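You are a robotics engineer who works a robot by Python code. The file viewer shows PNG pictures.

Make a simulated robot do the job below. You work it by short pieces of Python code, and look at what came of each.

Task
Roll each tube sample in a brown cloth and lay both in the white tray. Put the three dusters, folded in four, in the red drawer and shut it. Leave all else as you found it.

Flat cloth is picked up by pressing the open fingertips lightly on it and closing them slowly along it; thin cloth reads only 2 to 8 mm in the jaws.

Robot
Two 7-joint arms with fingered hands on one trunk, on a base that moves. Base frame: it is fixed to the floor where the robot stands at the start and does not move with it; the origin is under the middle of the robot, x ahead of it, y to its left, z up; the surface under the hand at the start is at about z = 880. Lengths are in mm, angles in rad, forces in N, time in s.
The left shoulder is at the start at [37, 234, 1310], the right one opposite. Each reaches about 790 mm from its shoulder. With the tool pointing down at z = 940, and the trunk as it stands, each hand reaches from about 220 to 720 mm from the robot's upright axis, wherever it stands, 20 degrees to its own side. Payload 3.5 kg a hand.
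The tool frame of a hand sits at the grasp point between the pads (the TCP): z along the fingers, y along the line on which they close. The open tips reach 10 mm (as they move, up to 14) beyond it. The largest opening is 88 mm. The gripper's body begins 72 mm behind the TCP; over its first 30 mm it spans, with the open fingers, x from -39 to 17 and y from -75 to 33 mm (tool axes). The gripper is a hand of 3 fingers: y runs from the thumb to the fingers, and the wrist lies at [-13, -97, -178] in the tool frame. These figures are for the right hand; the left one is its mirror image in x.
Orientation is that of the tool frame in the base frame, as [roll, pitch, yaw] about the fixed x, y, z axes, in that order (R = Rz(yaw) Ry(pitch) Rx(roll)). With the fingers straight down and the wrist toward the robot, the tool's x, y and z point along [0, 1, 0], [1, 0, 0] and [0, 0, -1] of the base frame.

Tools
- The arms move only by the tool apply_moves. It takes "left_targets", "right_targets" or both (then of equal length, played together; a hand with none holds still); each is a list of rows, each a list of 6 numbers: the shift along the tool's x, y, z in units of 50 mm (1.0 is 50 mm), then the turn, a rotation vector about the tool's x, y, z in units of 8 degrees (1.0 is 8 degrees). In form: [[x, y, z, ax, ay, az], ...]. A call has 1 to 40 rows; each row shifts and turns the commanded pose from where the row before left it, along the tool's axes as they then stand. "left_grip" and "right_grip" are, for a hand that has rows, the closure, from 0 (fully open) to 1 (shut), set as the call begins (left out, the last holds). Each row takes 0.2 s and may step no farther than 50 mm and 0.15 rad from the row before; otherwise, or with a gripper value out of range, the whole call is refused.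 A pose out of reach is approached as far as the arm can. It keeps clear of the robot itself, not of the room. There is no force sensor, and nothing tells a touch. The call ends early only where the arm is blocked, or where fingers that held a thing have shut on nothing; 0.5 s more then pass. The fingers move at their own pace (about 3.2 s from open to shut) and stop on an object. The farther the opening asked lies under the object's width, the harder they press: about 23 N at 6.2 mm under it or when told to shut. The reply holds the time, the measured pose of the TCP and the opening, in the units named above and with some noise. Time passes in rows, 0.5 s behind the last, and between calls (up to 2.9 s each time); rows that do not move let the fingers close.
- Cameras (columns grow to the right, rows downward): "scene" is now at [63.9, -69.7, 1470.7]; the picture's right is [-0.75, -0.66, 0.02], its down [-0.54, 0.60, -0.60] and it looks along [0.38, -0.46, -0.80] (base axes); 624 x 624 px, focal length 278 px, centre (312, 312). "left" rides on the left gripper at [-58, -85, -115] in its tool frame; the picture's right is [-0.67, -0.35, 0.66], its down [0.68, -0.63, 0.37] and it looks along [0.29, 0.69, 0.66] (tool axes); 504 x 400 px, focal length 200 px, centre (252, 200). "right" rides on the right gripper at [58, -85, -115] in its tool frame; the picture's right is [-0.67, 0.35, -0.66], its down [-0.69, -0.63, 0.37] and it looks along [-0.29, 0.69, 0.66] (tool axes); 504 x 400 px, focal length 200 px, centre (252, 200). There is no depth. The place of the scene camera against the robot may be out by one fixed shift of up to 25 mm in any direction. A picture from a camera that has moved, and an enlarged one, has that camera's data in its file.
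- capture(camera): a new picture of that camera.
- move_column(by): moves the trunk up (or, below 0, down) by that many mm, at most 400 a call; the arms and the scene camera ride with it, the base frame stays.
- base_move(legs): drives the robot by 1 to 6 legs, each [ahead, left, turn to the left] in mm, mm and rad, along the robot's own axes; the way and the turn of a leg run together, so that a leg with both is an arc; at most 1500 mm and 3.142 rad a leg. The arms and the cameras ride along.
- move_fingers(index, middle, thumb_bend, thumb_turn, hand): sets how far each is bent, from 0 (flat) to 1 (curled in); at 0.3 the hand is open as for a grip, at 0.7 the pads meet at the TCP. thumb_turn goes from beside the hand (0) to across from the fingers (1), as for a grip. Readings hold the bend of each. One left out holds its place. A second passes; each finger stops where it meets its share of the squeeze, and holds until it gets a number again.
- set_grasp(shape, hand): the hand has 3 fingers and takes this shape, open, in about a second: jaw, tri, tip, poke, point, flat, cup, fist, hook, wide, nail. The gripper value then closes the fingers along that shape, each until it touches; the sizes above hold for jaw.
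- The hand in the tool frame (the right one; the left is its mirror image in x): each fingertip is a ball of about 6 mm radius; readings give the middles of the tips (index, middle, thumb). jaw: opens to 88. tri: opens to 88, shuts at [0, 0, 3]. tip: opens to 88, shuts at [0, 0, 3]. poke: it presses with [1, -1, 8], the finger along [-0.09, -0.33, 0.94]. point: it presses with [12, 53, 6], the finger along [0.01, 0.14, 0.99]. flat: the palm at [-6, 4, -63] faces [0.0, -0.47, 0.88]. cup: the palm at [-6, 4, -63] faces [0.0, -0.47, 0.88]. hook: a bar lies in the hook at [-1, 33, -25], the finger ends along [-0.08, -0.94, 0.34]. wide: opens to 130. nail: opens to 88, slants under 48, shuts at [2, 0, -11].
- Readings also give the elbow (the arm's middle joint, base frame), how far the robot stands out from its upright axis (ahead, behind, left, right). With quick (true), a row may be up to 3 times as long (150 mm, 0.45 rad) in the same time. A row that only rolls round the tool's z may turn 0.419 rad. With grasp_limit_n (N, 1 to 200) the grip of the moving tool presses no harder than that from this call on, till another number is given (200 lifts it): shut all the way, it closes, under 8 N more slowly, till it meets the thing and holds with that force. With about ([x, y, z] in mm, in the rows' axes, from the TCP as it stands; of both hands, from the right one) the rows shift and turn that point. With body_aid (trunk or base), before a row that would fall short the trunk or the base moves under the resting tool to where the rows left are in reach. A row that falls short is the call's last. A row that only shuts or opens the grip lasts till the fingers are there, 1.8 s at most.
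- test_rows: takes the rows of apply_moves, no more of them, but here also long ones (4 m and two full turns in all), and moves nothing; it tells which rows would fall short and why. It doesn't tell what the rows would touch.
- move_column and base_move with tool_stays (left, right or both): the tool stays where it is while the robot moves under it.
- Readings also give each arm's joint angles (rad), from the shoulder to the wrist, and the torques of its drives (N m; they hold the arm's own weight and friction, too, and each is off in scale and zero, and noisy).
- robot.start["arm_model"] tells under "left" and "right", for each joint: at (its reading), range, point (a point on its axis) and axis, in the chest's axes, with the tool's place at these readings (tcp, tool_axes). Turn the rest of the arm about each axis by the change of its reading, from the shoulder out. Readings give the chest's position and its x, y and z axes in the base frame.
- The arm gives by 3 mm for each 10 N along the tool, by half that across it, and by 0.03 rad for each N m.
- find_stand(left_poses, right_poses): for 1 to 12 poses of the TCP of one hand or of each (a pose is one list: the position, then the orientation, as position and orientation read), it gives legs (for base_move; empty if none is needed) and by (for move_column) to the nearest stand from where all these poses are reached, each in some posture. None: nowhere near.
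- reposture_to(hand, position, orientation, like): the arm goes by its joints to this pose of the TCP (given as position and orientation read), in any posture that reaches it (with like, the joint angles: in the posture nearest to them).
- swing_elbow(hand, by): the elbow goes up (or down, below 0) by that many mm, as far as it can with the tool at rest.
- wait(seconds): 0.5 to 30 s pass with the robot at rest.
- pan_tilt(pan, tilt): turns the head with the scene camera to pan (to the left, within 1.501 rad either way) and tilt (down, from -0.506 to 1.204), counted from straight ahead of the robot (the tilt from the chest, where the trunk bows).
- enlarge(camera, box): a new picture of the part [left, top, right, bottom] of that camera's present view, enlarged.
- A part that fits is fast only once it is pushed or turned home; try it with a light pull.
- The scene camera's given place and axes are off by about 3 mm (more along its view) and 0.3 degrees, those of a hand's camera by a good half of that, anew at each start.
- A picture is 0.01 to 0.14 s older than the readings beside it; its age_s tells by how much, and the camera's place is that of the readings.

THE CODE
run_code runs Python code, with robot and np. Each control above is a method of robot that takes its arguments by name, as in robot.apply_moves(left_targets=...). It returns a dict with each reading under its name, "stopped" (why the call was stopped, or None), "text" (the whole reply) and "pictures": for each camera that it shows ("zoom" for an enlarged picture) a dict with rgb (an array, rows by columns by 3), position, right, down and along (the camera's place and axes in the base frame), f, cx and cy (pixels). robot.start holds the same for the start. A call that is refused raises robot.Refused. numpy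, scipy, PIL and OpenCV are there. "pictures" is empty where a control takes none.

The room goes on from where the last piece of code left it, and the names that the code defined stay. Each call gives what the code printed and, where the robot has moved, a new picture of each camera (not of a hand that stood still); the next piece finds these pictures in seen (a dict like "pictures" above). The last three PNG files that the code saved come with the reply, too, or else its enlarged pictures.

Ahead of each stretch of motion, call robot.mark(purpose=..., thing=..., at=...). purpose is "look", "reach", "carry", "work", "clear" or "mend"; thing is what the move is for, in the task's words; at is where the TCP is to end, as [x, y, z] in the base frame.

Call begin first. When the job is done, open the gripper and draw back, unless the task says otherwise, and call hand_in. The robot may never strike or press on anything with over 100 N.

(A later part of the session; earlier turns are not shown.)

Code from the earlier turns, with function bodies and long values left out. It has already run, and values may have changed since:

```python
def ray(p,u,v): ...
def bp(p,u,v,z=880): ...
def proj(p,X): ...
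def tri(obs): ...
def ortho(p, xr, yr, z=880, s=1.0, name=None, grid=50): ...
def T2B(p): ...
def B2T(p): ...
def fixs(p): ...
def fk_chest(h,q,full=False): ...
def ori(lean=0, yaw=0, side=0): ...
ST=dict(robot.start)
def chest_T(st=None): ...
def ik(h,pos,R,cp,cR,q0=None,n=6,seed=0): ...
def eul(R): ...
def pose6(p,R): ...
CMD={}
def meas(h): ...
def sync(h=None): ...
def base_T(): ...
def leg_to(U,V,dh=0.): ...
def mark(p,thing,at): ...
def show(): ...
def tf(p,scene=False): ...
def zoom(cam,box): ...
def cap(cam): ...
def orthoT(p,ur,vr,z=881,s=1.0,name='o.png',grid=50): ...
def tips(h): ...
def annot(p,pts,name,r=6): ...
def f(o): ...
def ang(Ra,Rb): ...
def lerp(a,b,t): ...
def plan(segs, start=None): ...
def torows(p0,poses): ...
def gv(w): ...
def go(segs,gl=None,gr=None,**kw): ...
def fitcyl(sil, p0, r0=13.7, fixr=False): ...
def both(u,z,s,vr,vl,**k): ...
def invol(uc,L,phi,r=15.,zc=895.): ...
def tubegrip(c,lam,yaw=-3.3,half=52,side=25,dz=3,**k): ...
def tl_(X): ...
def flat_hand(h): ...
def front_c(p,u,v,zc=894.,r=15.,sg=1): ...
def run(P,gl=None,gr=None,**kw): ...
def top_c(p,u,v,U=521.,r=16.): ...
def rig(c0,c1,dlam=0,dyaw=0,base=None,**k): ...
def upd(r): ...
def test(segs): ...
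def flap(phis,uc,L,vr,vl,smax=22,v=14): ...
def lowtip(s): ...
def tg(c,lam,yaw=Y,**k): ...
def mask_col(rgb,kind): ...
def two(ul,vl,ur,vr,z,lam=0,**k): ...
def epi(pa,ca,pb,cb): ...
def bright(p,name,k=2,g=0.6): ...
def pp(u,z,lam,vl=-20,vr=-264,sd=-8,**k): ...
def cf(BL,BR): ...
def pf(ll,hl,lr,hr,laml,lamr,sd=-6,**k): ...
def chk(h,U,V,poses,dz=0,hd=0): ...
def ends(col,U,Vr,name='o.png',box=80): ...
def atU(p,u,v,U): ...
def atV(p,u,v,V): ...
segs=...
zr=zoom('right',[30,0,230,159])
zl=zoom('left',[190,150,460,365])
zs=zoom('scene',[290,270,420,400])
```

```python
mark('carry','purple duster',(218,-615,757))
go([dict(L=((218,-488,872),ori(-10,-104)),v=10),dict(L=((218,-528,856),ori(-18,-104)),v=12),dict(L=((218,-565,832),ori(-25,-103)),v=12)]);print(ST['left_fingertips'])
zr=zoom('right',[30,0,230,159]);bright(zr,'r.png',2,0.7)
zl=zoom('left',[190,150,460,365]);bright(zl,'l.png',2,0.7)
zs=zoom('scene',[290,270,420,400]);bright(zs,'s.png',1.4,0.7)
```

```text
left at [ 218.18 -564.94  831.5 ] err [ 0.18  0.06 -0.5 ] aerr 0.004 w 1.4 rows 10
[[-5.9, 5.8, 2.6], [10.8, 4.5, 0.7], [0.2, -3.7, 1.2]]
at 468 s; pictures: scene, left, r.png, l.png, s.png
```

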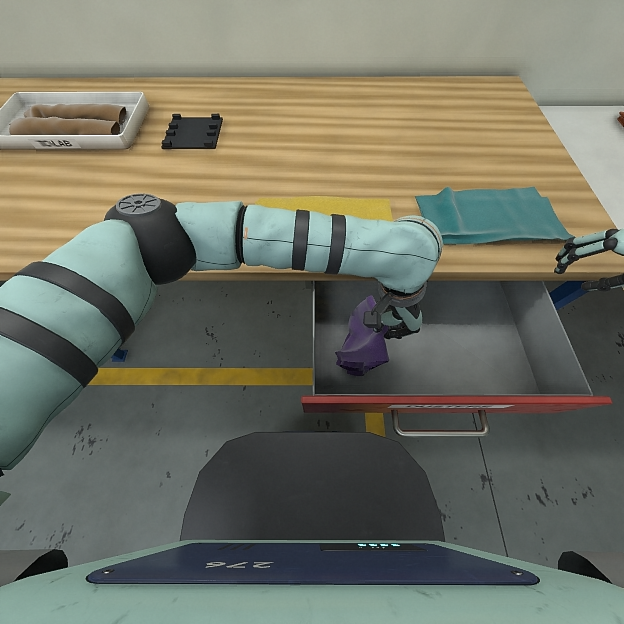

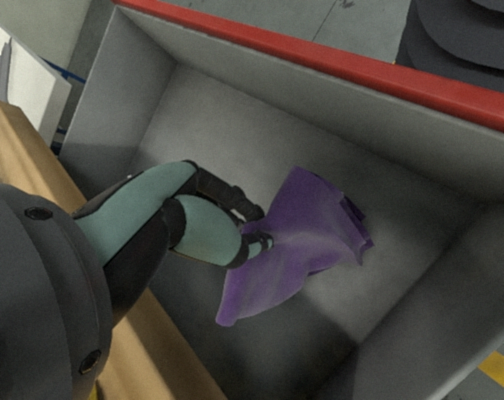

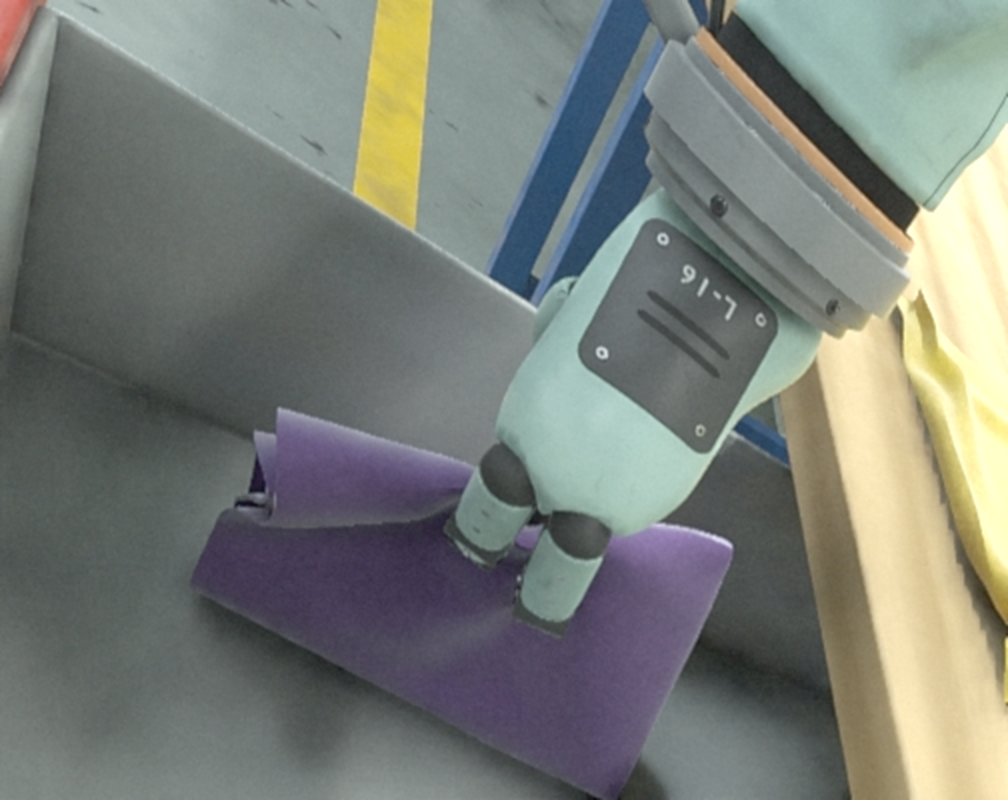

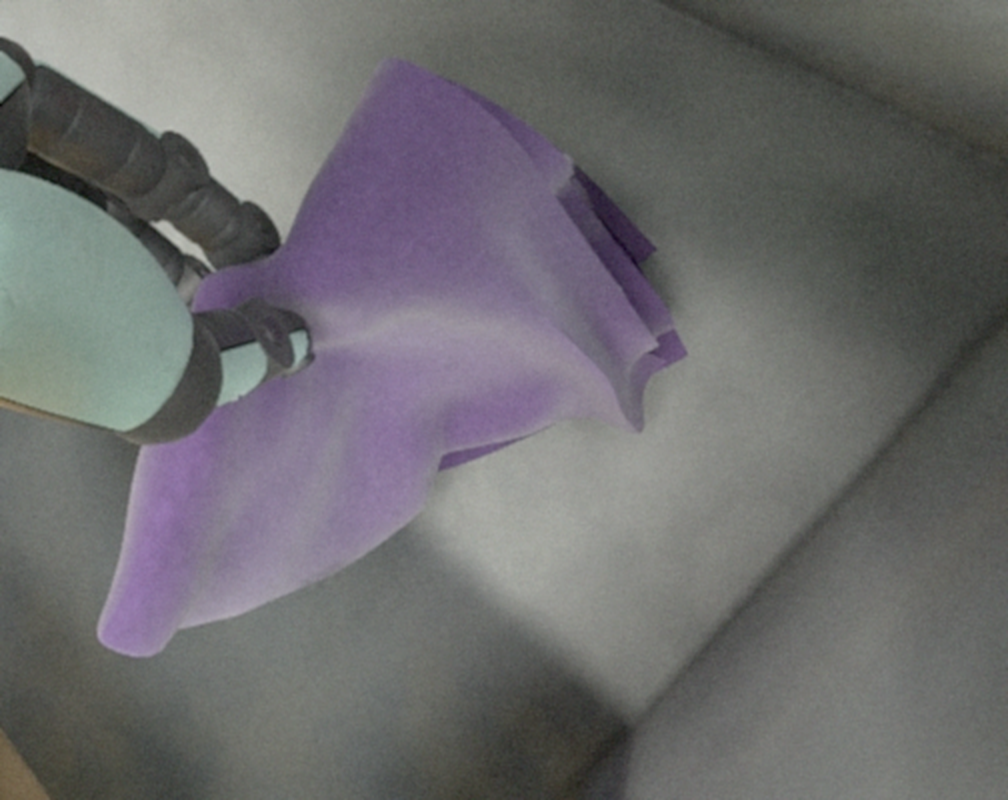

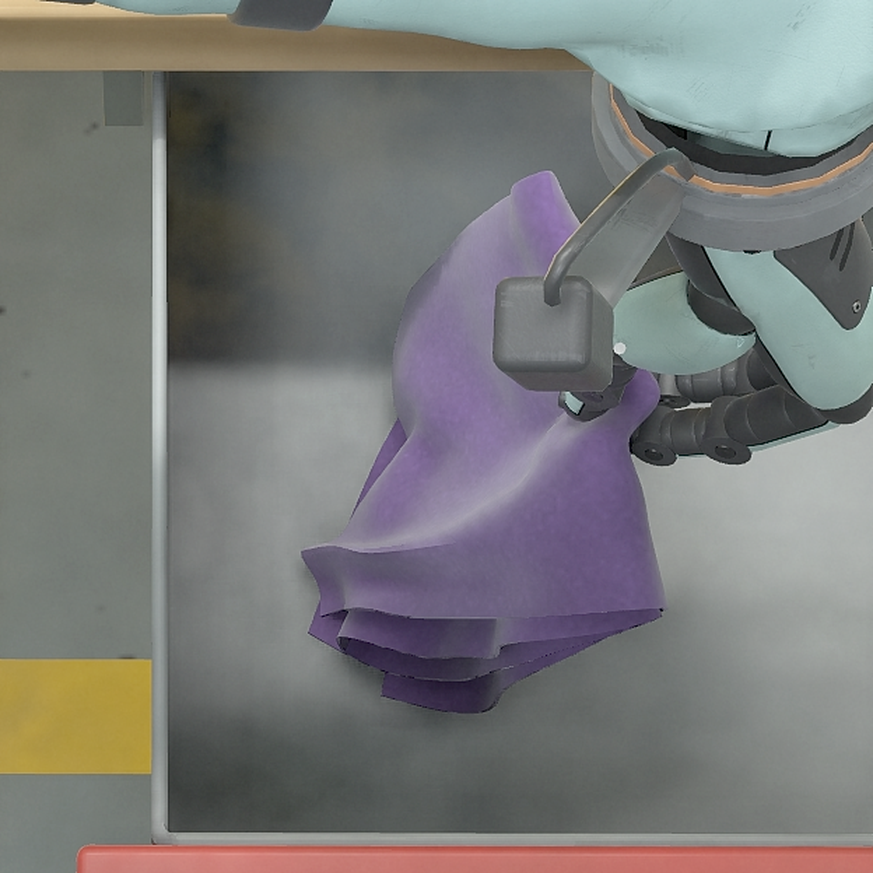

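```python
segs=[dict(L=((218,-595,798),ori(-28,-102)),v=12),dict(L=((218,-620,765),ori(-32,-100)),v=11)]
test(segs)
go(segs);print(ST['left_fingertips'])
zr=zoom('right',[20,50,220,209]);bright(zr,'r.png',2,0.7)
zl=zoom('left',[190,150,460,365]);bright(zl,'l.png',2,0.7)
zs=zoom('scene',[310,270,440,400]);bright(zs,'s.png',1.4,0.7)
```

```text
['every row is in reach']
left at [ 217.28 -620.68  763.6 ] err [-0.72 -0.68 -1.4 ] aerr 0.008 w 1.4 rows 8
[[-5.9, 5.8, 2.6], [10.8, 4.5, 0.7], [0.2, -3.7, 1.2]]
at 470 s; pictures: scene, left, r.png, l.png, s.png
```

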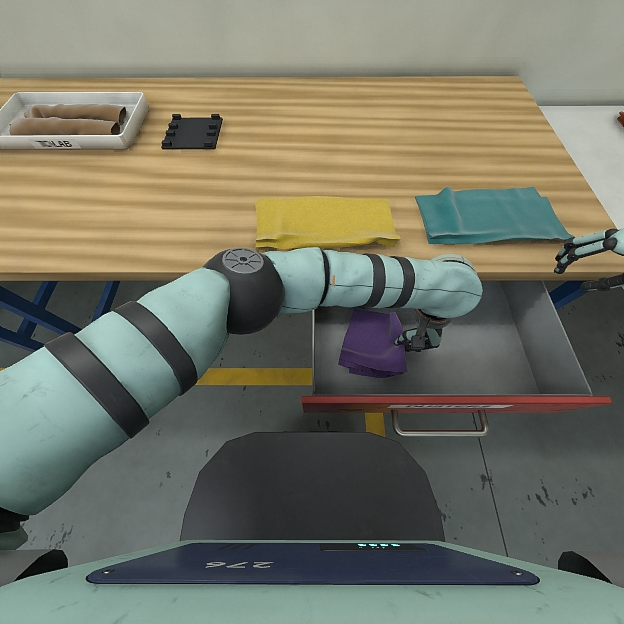

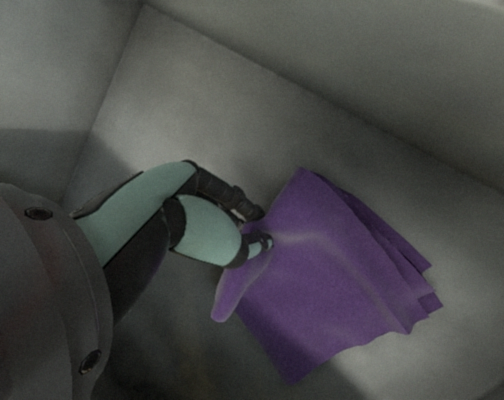

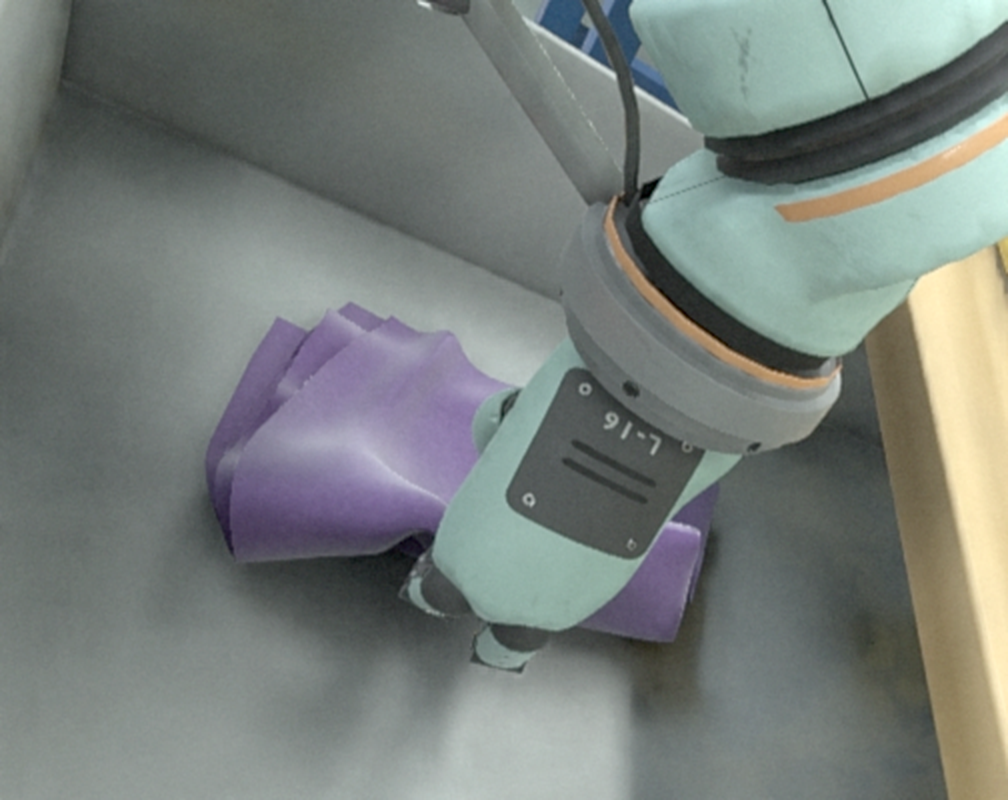

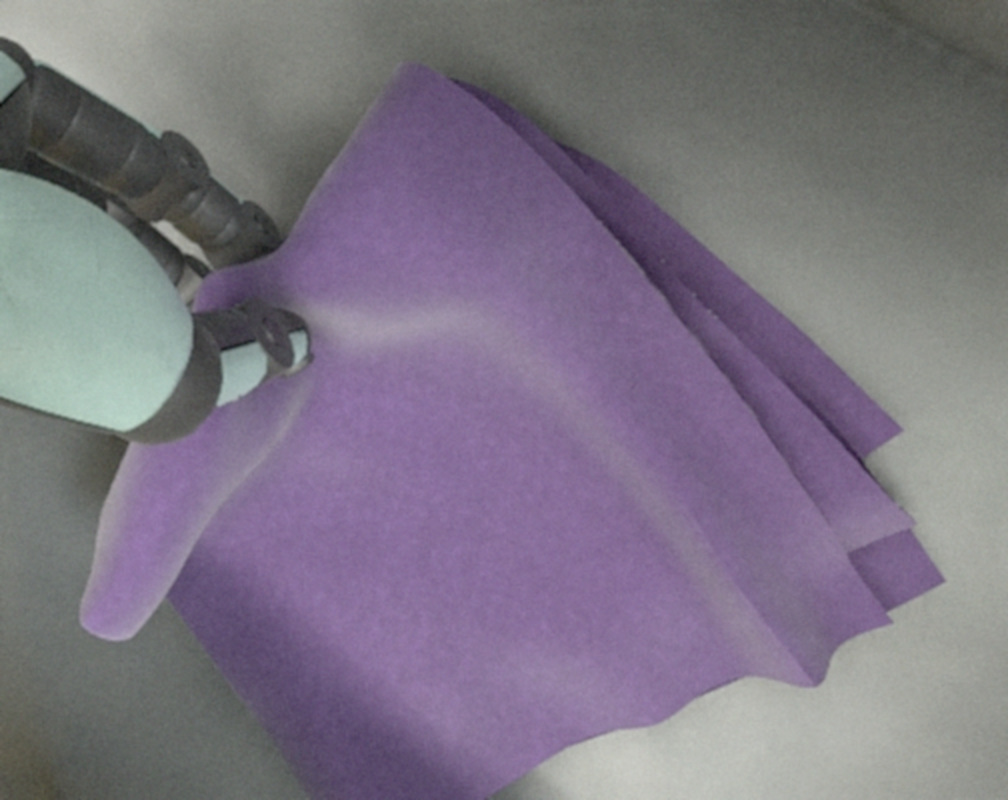

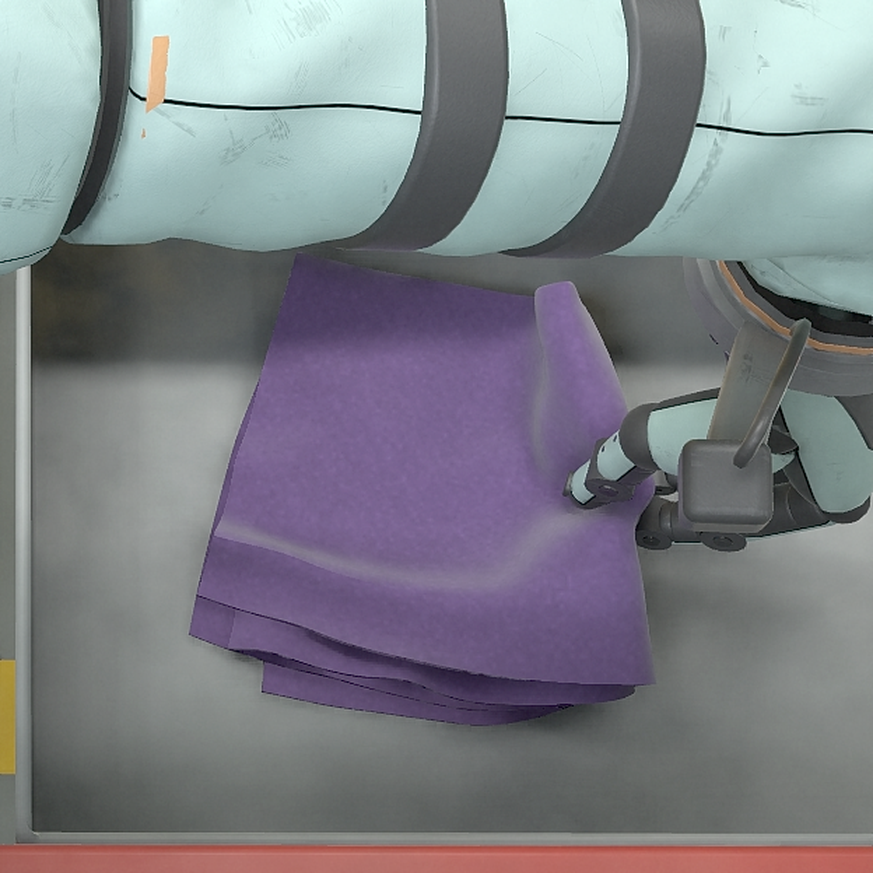

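```python
Rr=ori(-42,-94)
segs=[dict(L=((216,-616,759),Rr),v=6,n=3)]
test(segs+[dict(L=((214,-650,775),Rr)),dict(L=((214,-640,830),ori(-25,-92)))])
zr=zoom('right',[20,50,220,209])
print('crest far end',tri([(zs,557/1.4,285/1.4),(zl,105/2,637/2)]),'near end',tri([(zs,652/1.4,684/1.4),(zl,408/2,63/2)]))
print('corners',[bp(zs,u/1.4,v/1.4,738).round() for u,v in[(297,252),(190,634),(262,692)]])
```

```text
["left hand would fall short: row 1, 2, 3 (row 1: the arm would meet the robot's body; short by 6.0 mm and 0.157 rad; another posture of the arm reaches the last pose; with body_aid the robot looks for a place from which the rows are in reach)"]
crest far end (array([ 274.98, -607.24,  788.83]), array([0.53, 0.53])) near end (array([ 158.82, -628.7 ,  758.48]), array([0.41, 0.41]))
corners [array([ 314., -537.,  738.]), array([ 180., -495.,  738.]), array([ 162., -516.,  738.])]
at 470 s; pictures: scene, 674_zoom.png
```

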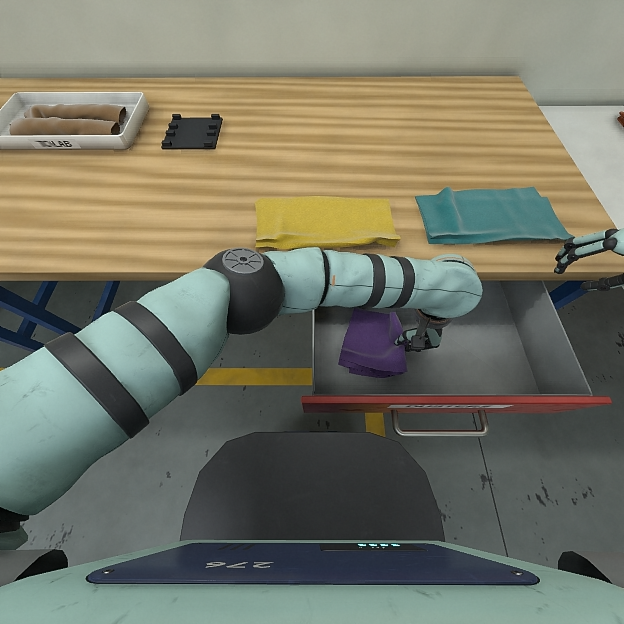

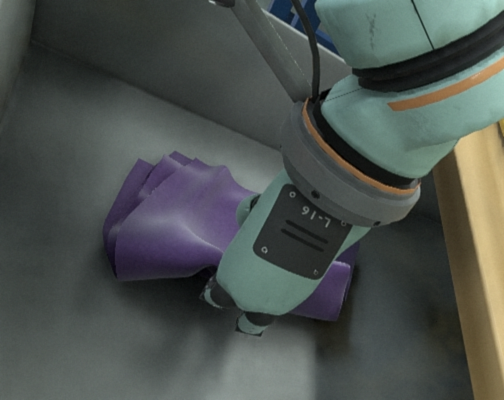

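```python
for R1,p1 in[(ori(-32,-122),(220,-622,760)),(ori(-30,-125),(220,-618,758)),(ori(-36,-122),(220,-612,758))]:
    test([dict(L=(p1,R1))])
show()
```

```text
['every row is in reach']
['every row is in reach']
['every row is in reach']
base [-147.   -443.22   -0.  ] chest [-129.08 -443.37 1139.  ] bow 8.8 t 469.8 out [440.0, 260.0, 320.0, 600.0]
left [ 217.28 -620.68  763.6 ] z [ 0.09  0.52 -0.85] y [-0.15 -0.83 -0.53] w 1.4 q [ 1.51 -0.2  -1.5   0.93  1.8  -1.45  0.12] elb [ 167.65 -363.15 1049.  ]
right [ 250.31 -830.18  959.7 ] z [ 0.11  0.13 -0.98] y [0.63 0.75 0.18] w 31.9 q [-0.38  1.53  0.46  1.97 -1.3   1.02  2.05] elb [-106.53 -982.61 1136.  ]
at 470 s; pictures: scene
```

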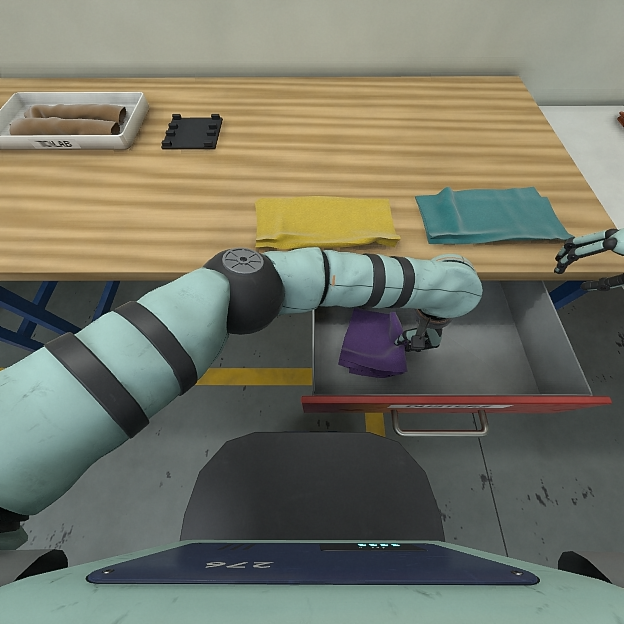

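```python
go([dict(L=((220,-618,758),ori(-35,-120)),w=0.08)]);print(ST['left_fingertips'])
zl=zoom('left',[190,150,460,365]);bright(zl,'l.png',2,0.7)
zs=zoom('scene',[310,270,440,400]);bright(zs,'s.png',1.4,0.7)
zr=zoom('right',[20,50,220,209]);bright(zr,'r.png',2,0.7)
```

```text
left at [ 220.28 -618.16  757.  ] err [ 0.28 -0.16 -1.  ] aerr 0.004 w 1.4 rows 5
[[-5.9, 5.8, 2.6], [10.8, 4.5, 0.7], [0.2, -3.7, 1.2]]
at 473 s; pictures: scene, left, l.png, s.png, r.png
```

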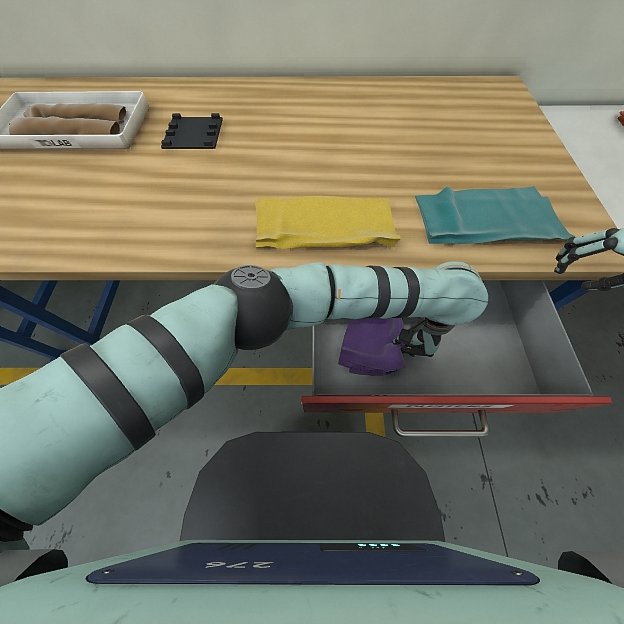

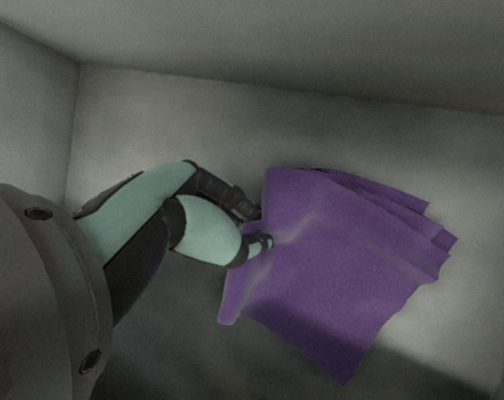

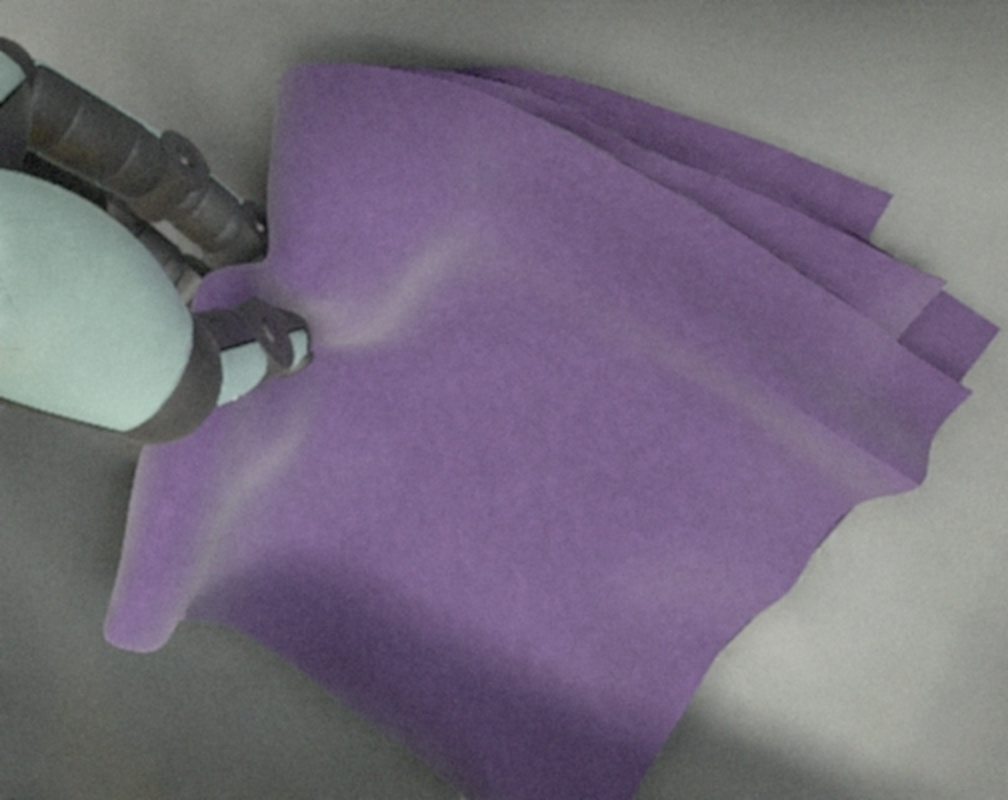

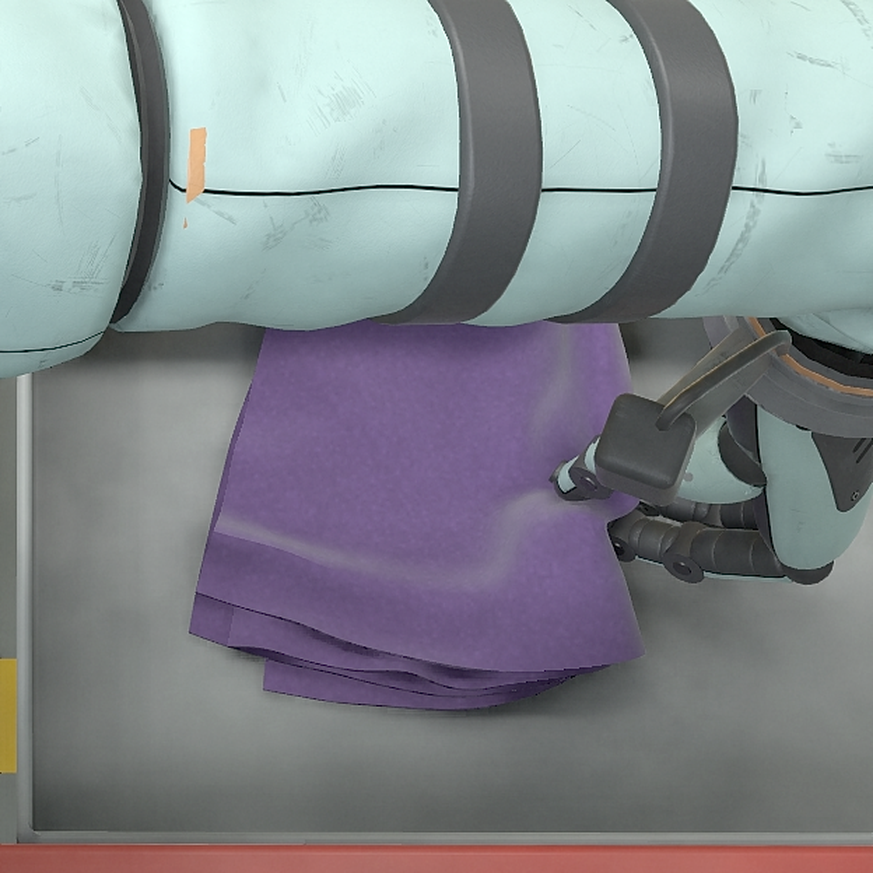

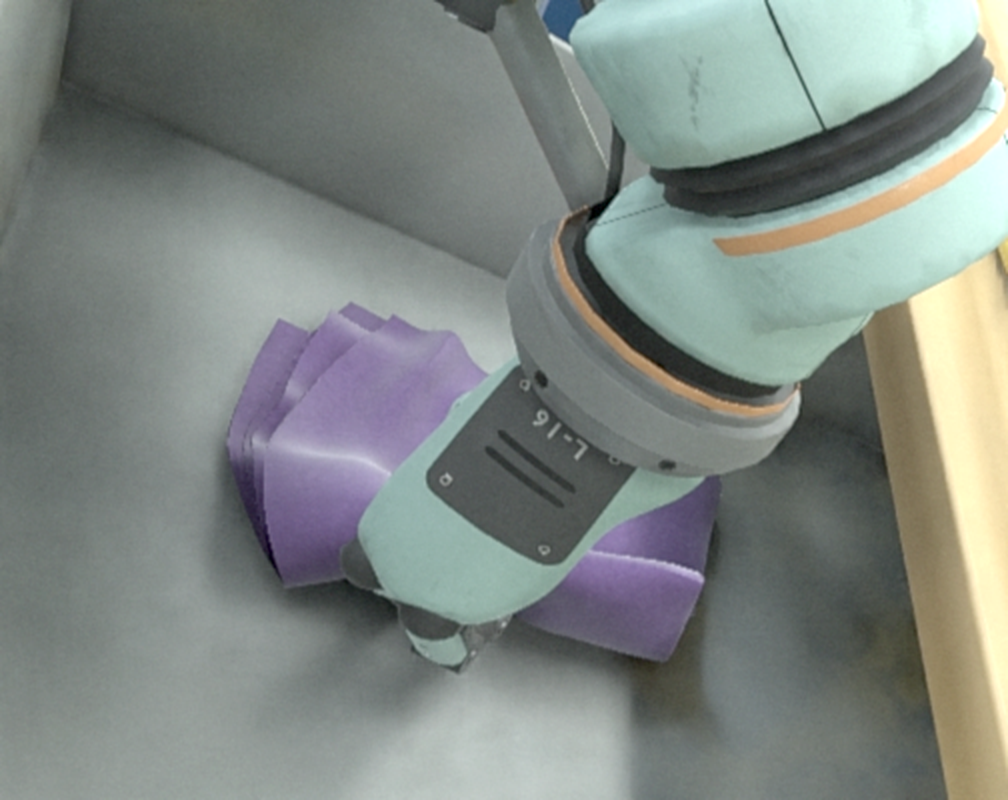

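```python
mark('clear','purple duster',(215,-600,900))
go([dict(L=((220,-618,759),None),n=5)],gl=gv(26));print(tips('left'))
zl=zoom('left',[190,150,460,365]);bright(zl,'l.png',2,0.7)
zs=zoom('scene',[310,270,440,400]);bright(zs,'s.png',1.4,0.7)
zr=zoom('right',[20,50,220,209]);bright(zr,'r.png',2,0.7)
```

```text
left at [ 220.13 -618.32  758.1 ] err [ 0.13 -0.32 -0.9 ] aerr 0.004 w 26.4 rows 5
[[ 209.21 -627.96  745.41]
 [ 221.07 -635.01  743.88]
 [ 229.33 -603.23  767.04]]
at 475 s; pictures: scene, left, l.png, s.png, r.png
```

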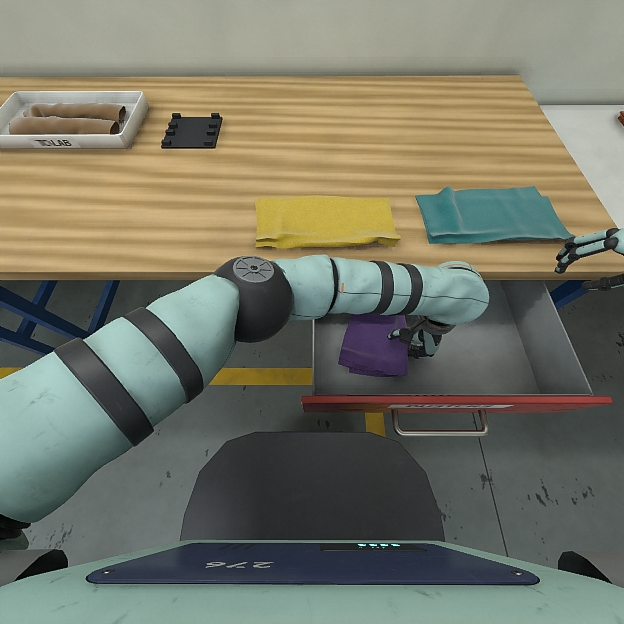

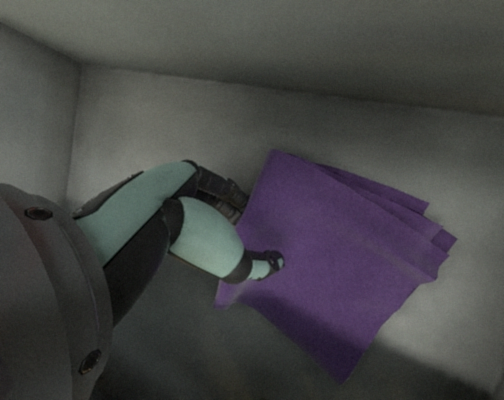

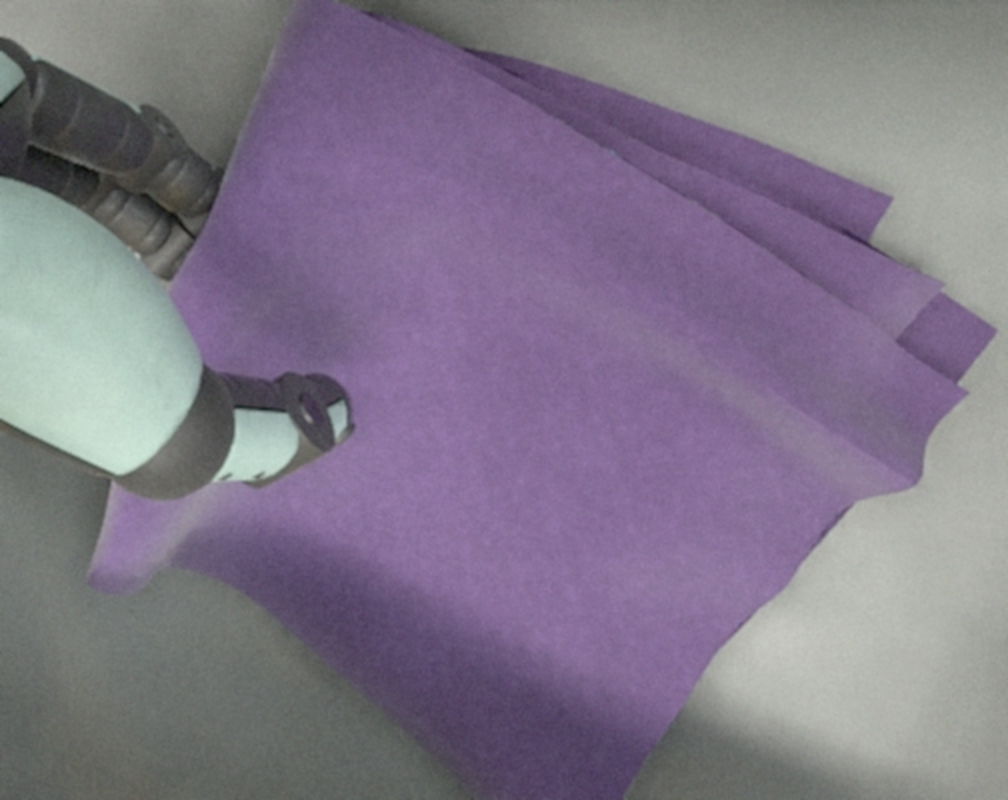

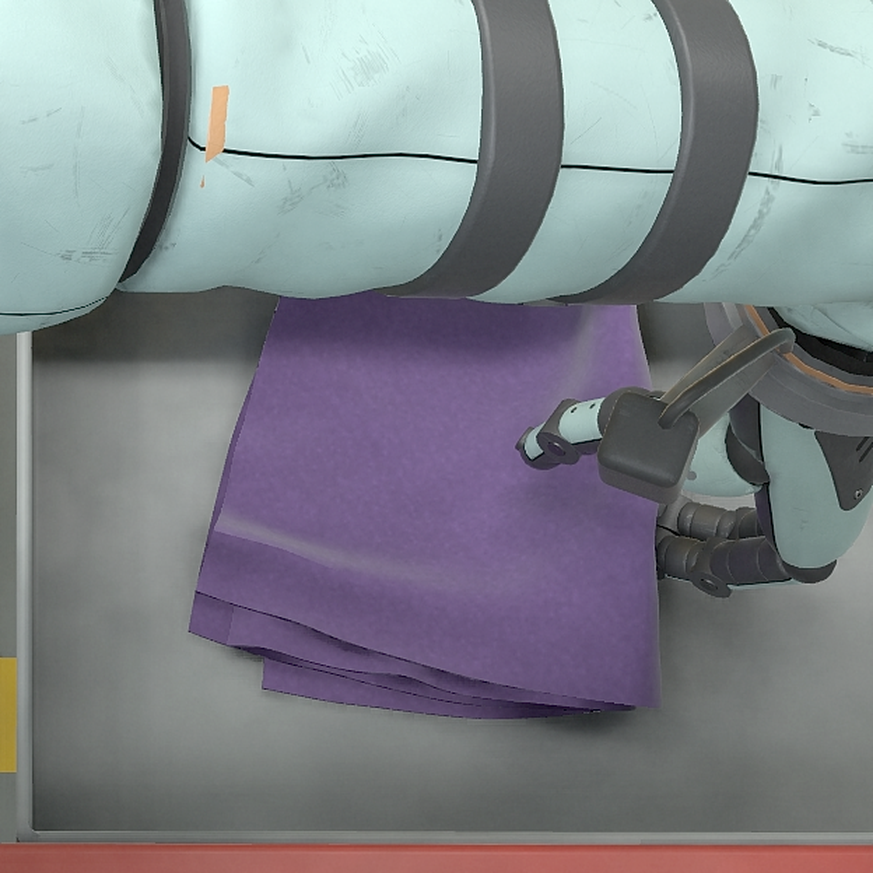

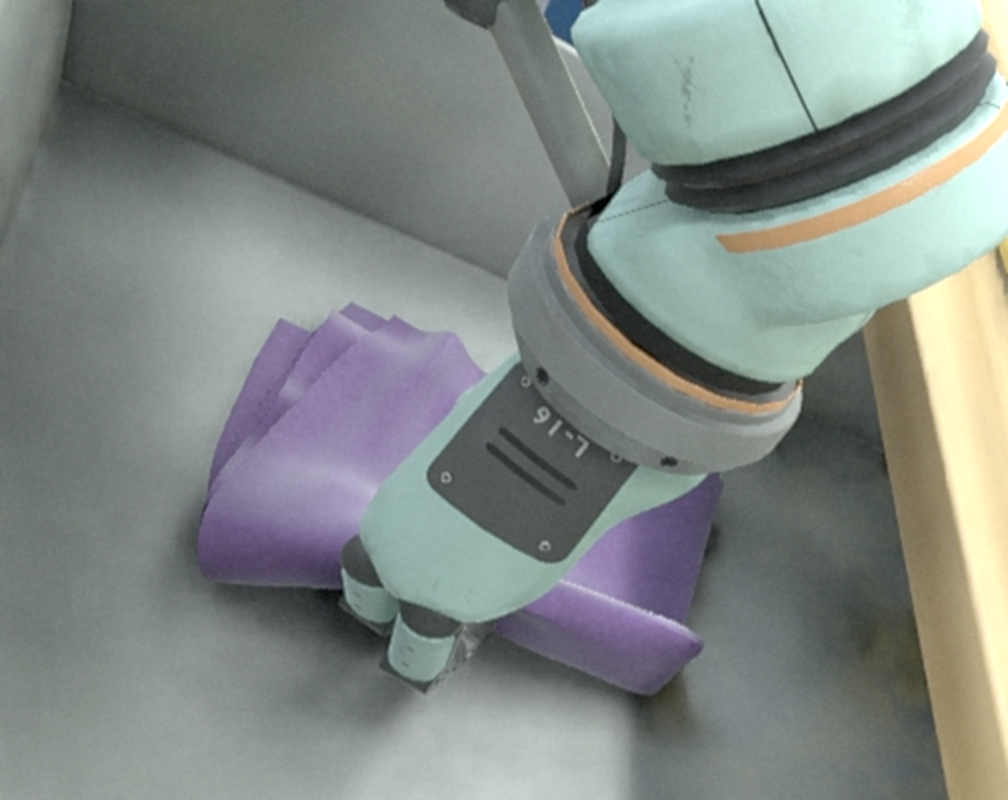

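```python
segs=[dict(L=((204,-647,763),ori(-27,-120)),v=9),dict(L=((208,-645,795),ori(-12,-115)),v=15),dict(L=((226,-618,800),ori(0,-106)),v=15)]
test(segs+[dict(L=((226,-615,748),ori(0,-106))),dict(L=((218,-568,748),ori(0,-92)))])
go(segs);show()
zl=zoom('left',[150,100,460,346]);bright(zl,'l.png',2,0.7)
zs=zoom('scene',[310,270,440,400]);bright(zs,'s.png',1.4,0.7)
zr=zoom('right',[20,50,220,209]);bright(zr,'r.png',2,0.7)
```

```text
['every row is in reach']
left at [ 225.77 -617.68  799.3 ] err [-0.23  0.32 -0.7 ] aerr 0.008 w 26.4 rows 10
base [-147.   -443.22   -0.  ] chest [-128.92 -442.67 1139.1 ] bow 8.8 t 477.4 out [460.0, 260.0, 300.0, 600.0]
left [ 225.77 -617.68  799.3 ] z [-0.  0. -1.] y [-0.28 -0.96 -0.  ] w 26.4 q [ 1.4   0.18 -1.41  1.35  1.81 -0.95 -0.29] elb [ 207.74 -251.7  1040.  ]
right [ 250.25 -830.31  959.7 ] z [ 0.11  0.13 -0.98] y [0.63 0.75 0.18] w 31.9 q [-0.38  1.53  0.46  1.97 -1.3   1.02  2.04] elb [-107.46 -982.96 1136.  ]
at 477 s; pictures: scene, left, l.png, s.png, r.png
```

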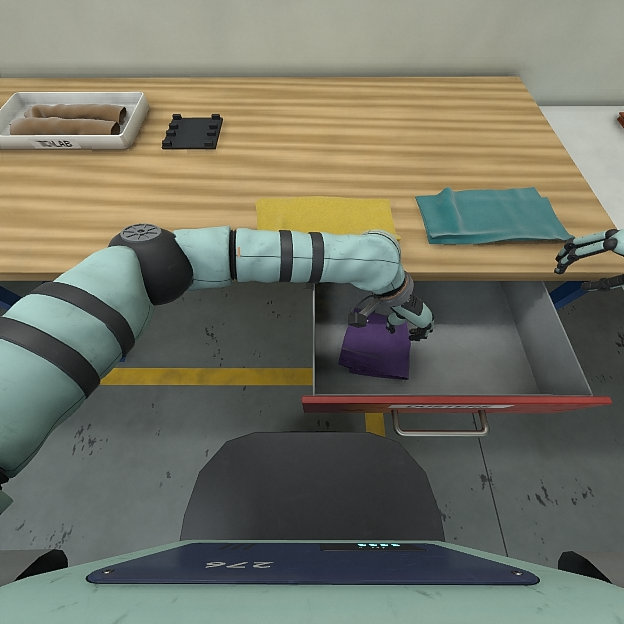

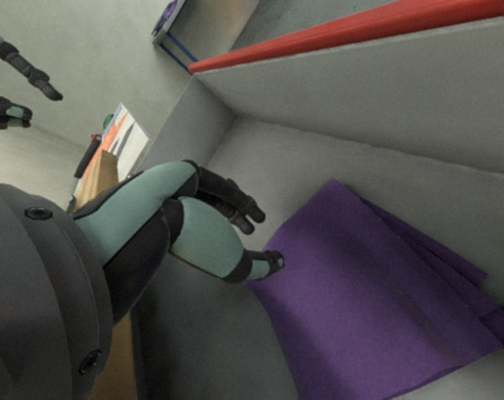

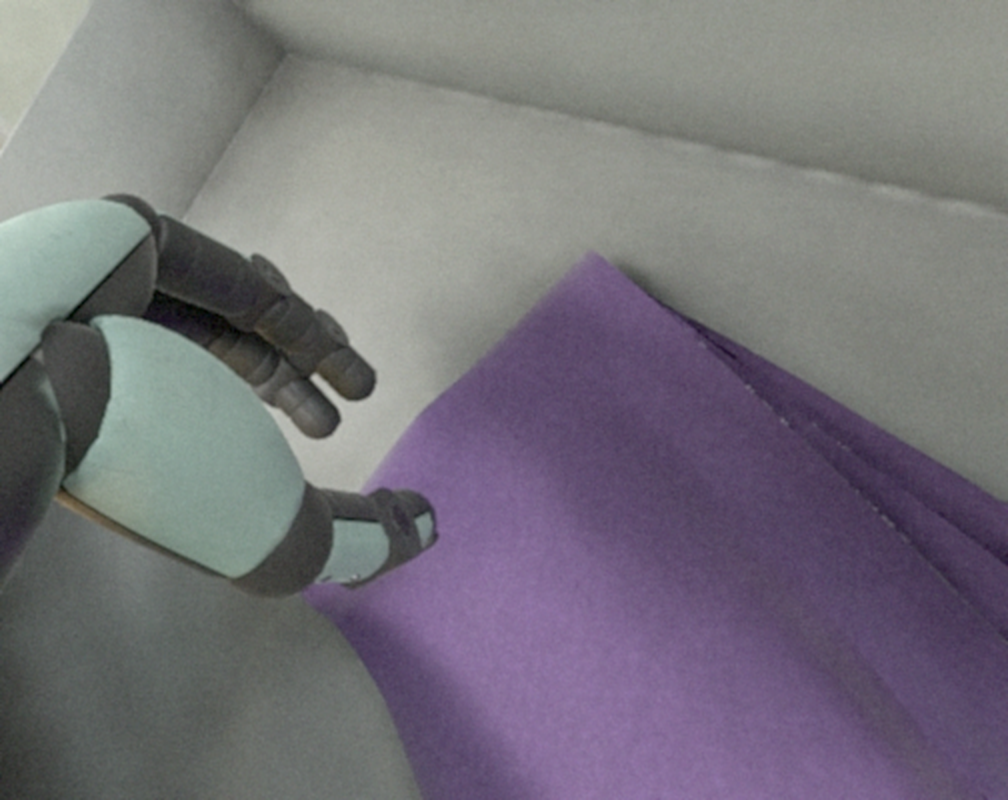

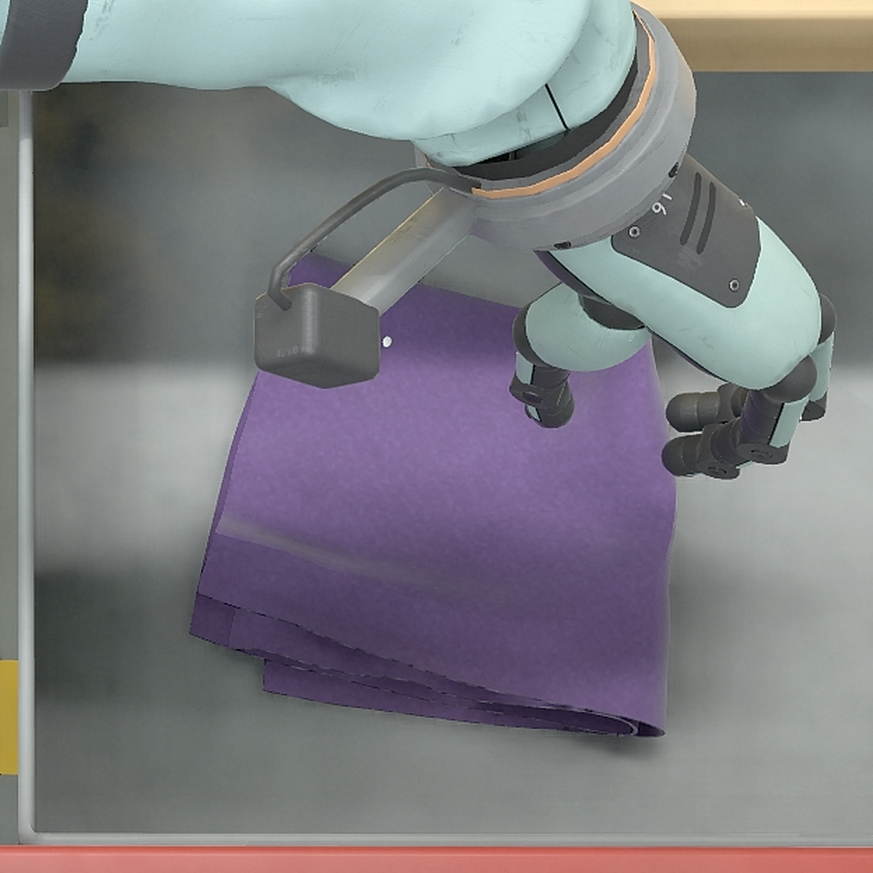

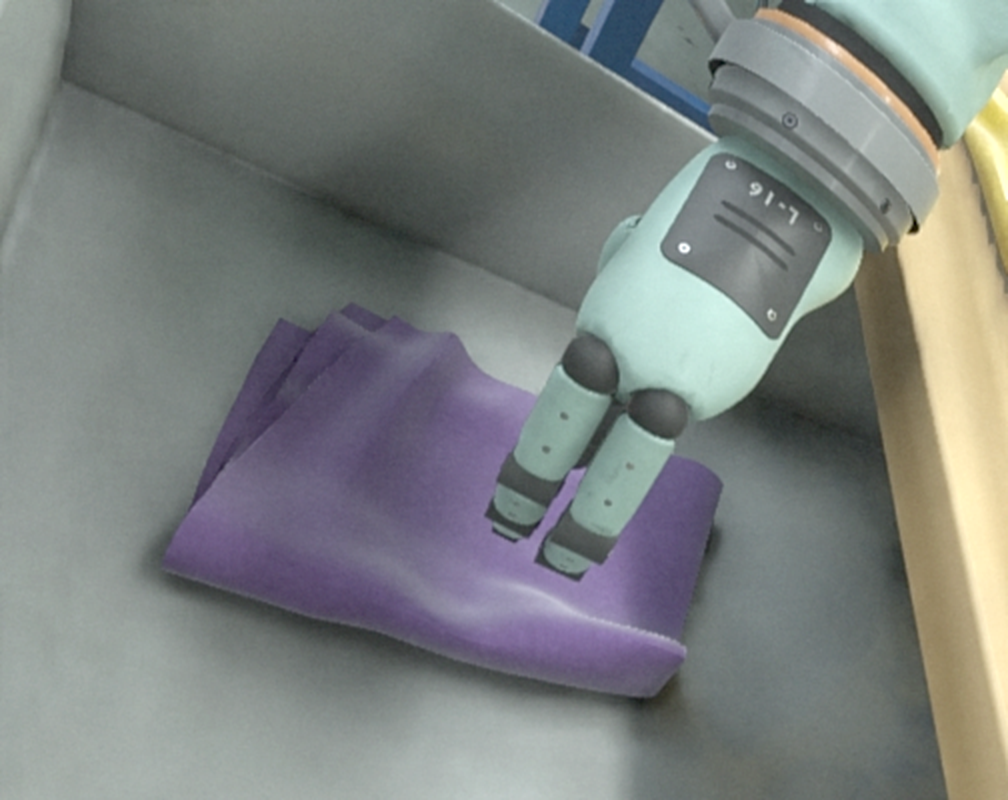

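```python
print('crest far end',tri([(zr,685/2,652/2),(zl,305/2,592/2)]),'near end',tri([(zs,664/1.4,735/1.4),(zr,165/2,565/2)]))
print('corner',tri([(zs,190/1.4,634/1.4),(zr,350/2,304/2)]),tri([(zs,263/1.4,691/1.4),(zr,280/2,320/2)]))
mark('work','purple duster',(232,-575,747))
go([dict(L=((238,-618,775),ori(0,-103)),v=14),dict(L=((238,-620,752),ori(0,-103)),v=8),dict(L=((238,-620,746),ori(0,-103)),v=3)]);print(tips('left'))
zr=zoom('right',[20,50,220,209]);bright(zr,'r.png',2,0.7)
```

```text
crest far end (array([ 283.7 , -638.69,  758.75]), array([2.14, 2.14])) near end (array([ 150.69, -635.9 ,  738.49]), array([1.76, 1.76]))
corner (array([ 183.7 , -495.07,  730.  ]), array([1.15, 1.15])) (array([ 165.79, -516.83,  730.4 ]), array([1.41, 1.41]))
left at [ 237.62 -619.6   745.1 ] err [-0.38  0.4  -0.9 ] aerr 0.005 w 26.4 rows 7
[[ 228.89 -636.66  742.64]
 [ 242.09 -640.79  741.5 ]
 [ 242.48 -600.61  742.27]]
at 479 s; pictures: scene, left, r.png
```

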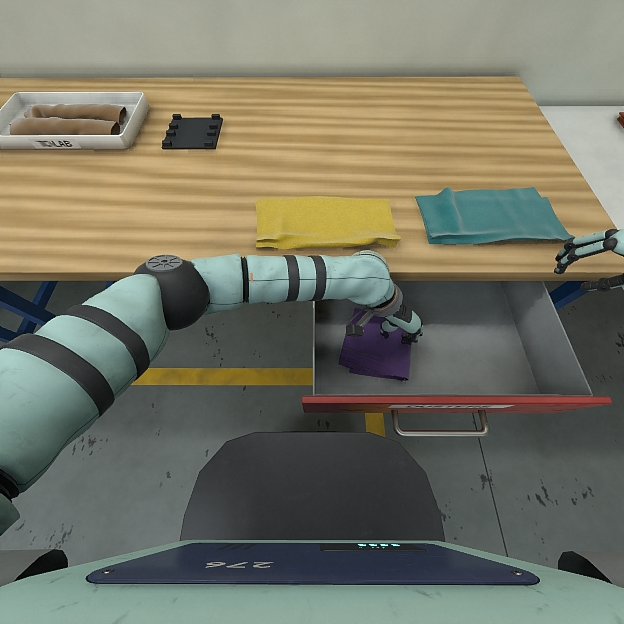

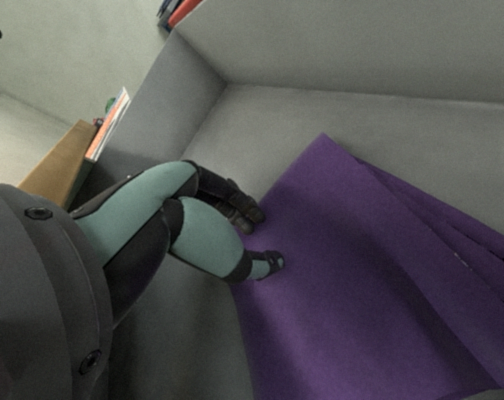

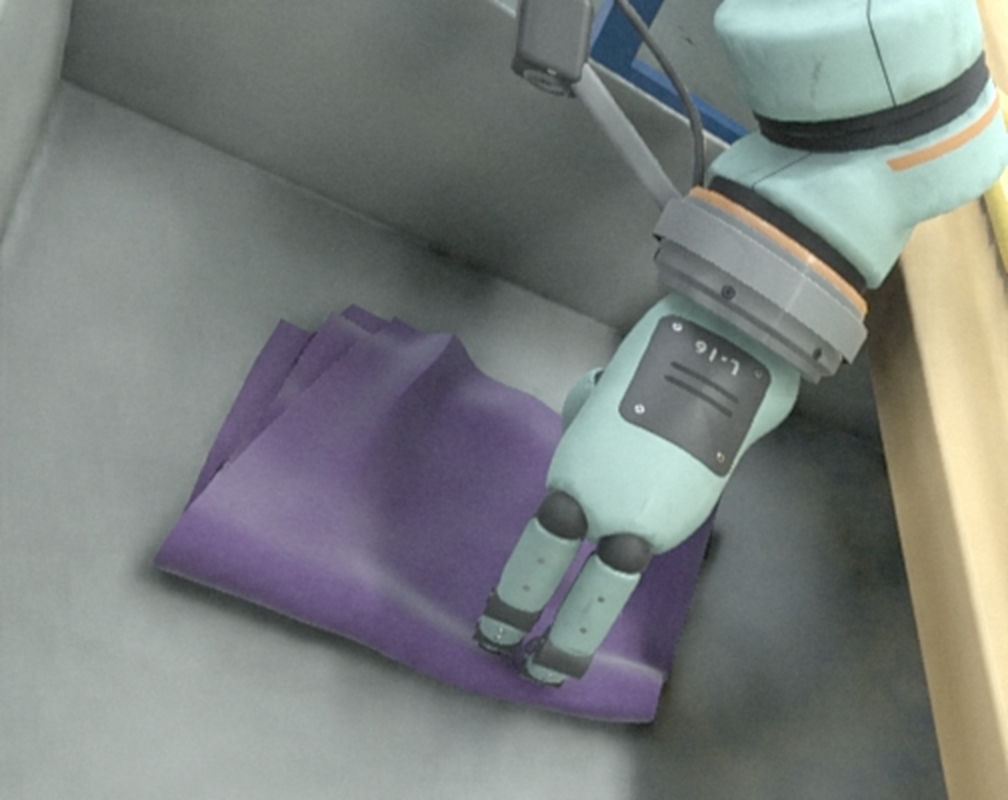

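```python
go([dict(L=((238,-620,742),ori(0,-103)),v=2)])
if meas('left')[0][2]-742<0.6: go([dict(L=((238,-620,740),ori(0,-103)),v=2)])
zc=CMD['left'][0][2]
go([dict(L=((232,-579,zc),ori(0,-91)),v=7)])
zs=zoom('scene',[300,270,430,400]);bright(zs,'s.png',1.4,0.7)
zr=zoom('right',[20,30,220,189]);bright(zr,'r.png',2,0.7)
```

```text
left at [ 237.55 -619.42  741.9 ] err [-0.45  0.58 -0.1 ] aerr 0.004 w 26.7 rows 2
left at [ 237.68 -619.47  741.5 ] err [-0.32  0.53  1.5 ] aerr 0.004 w 27.0 rows 1
left at [ 231.88 -579.64  741.7 ] err [-0.12 -0.64  1.7 ] aerr 0.009 w 26.1 rows 6
at 482 s; pictures: scene, left, s.png, r.png
```

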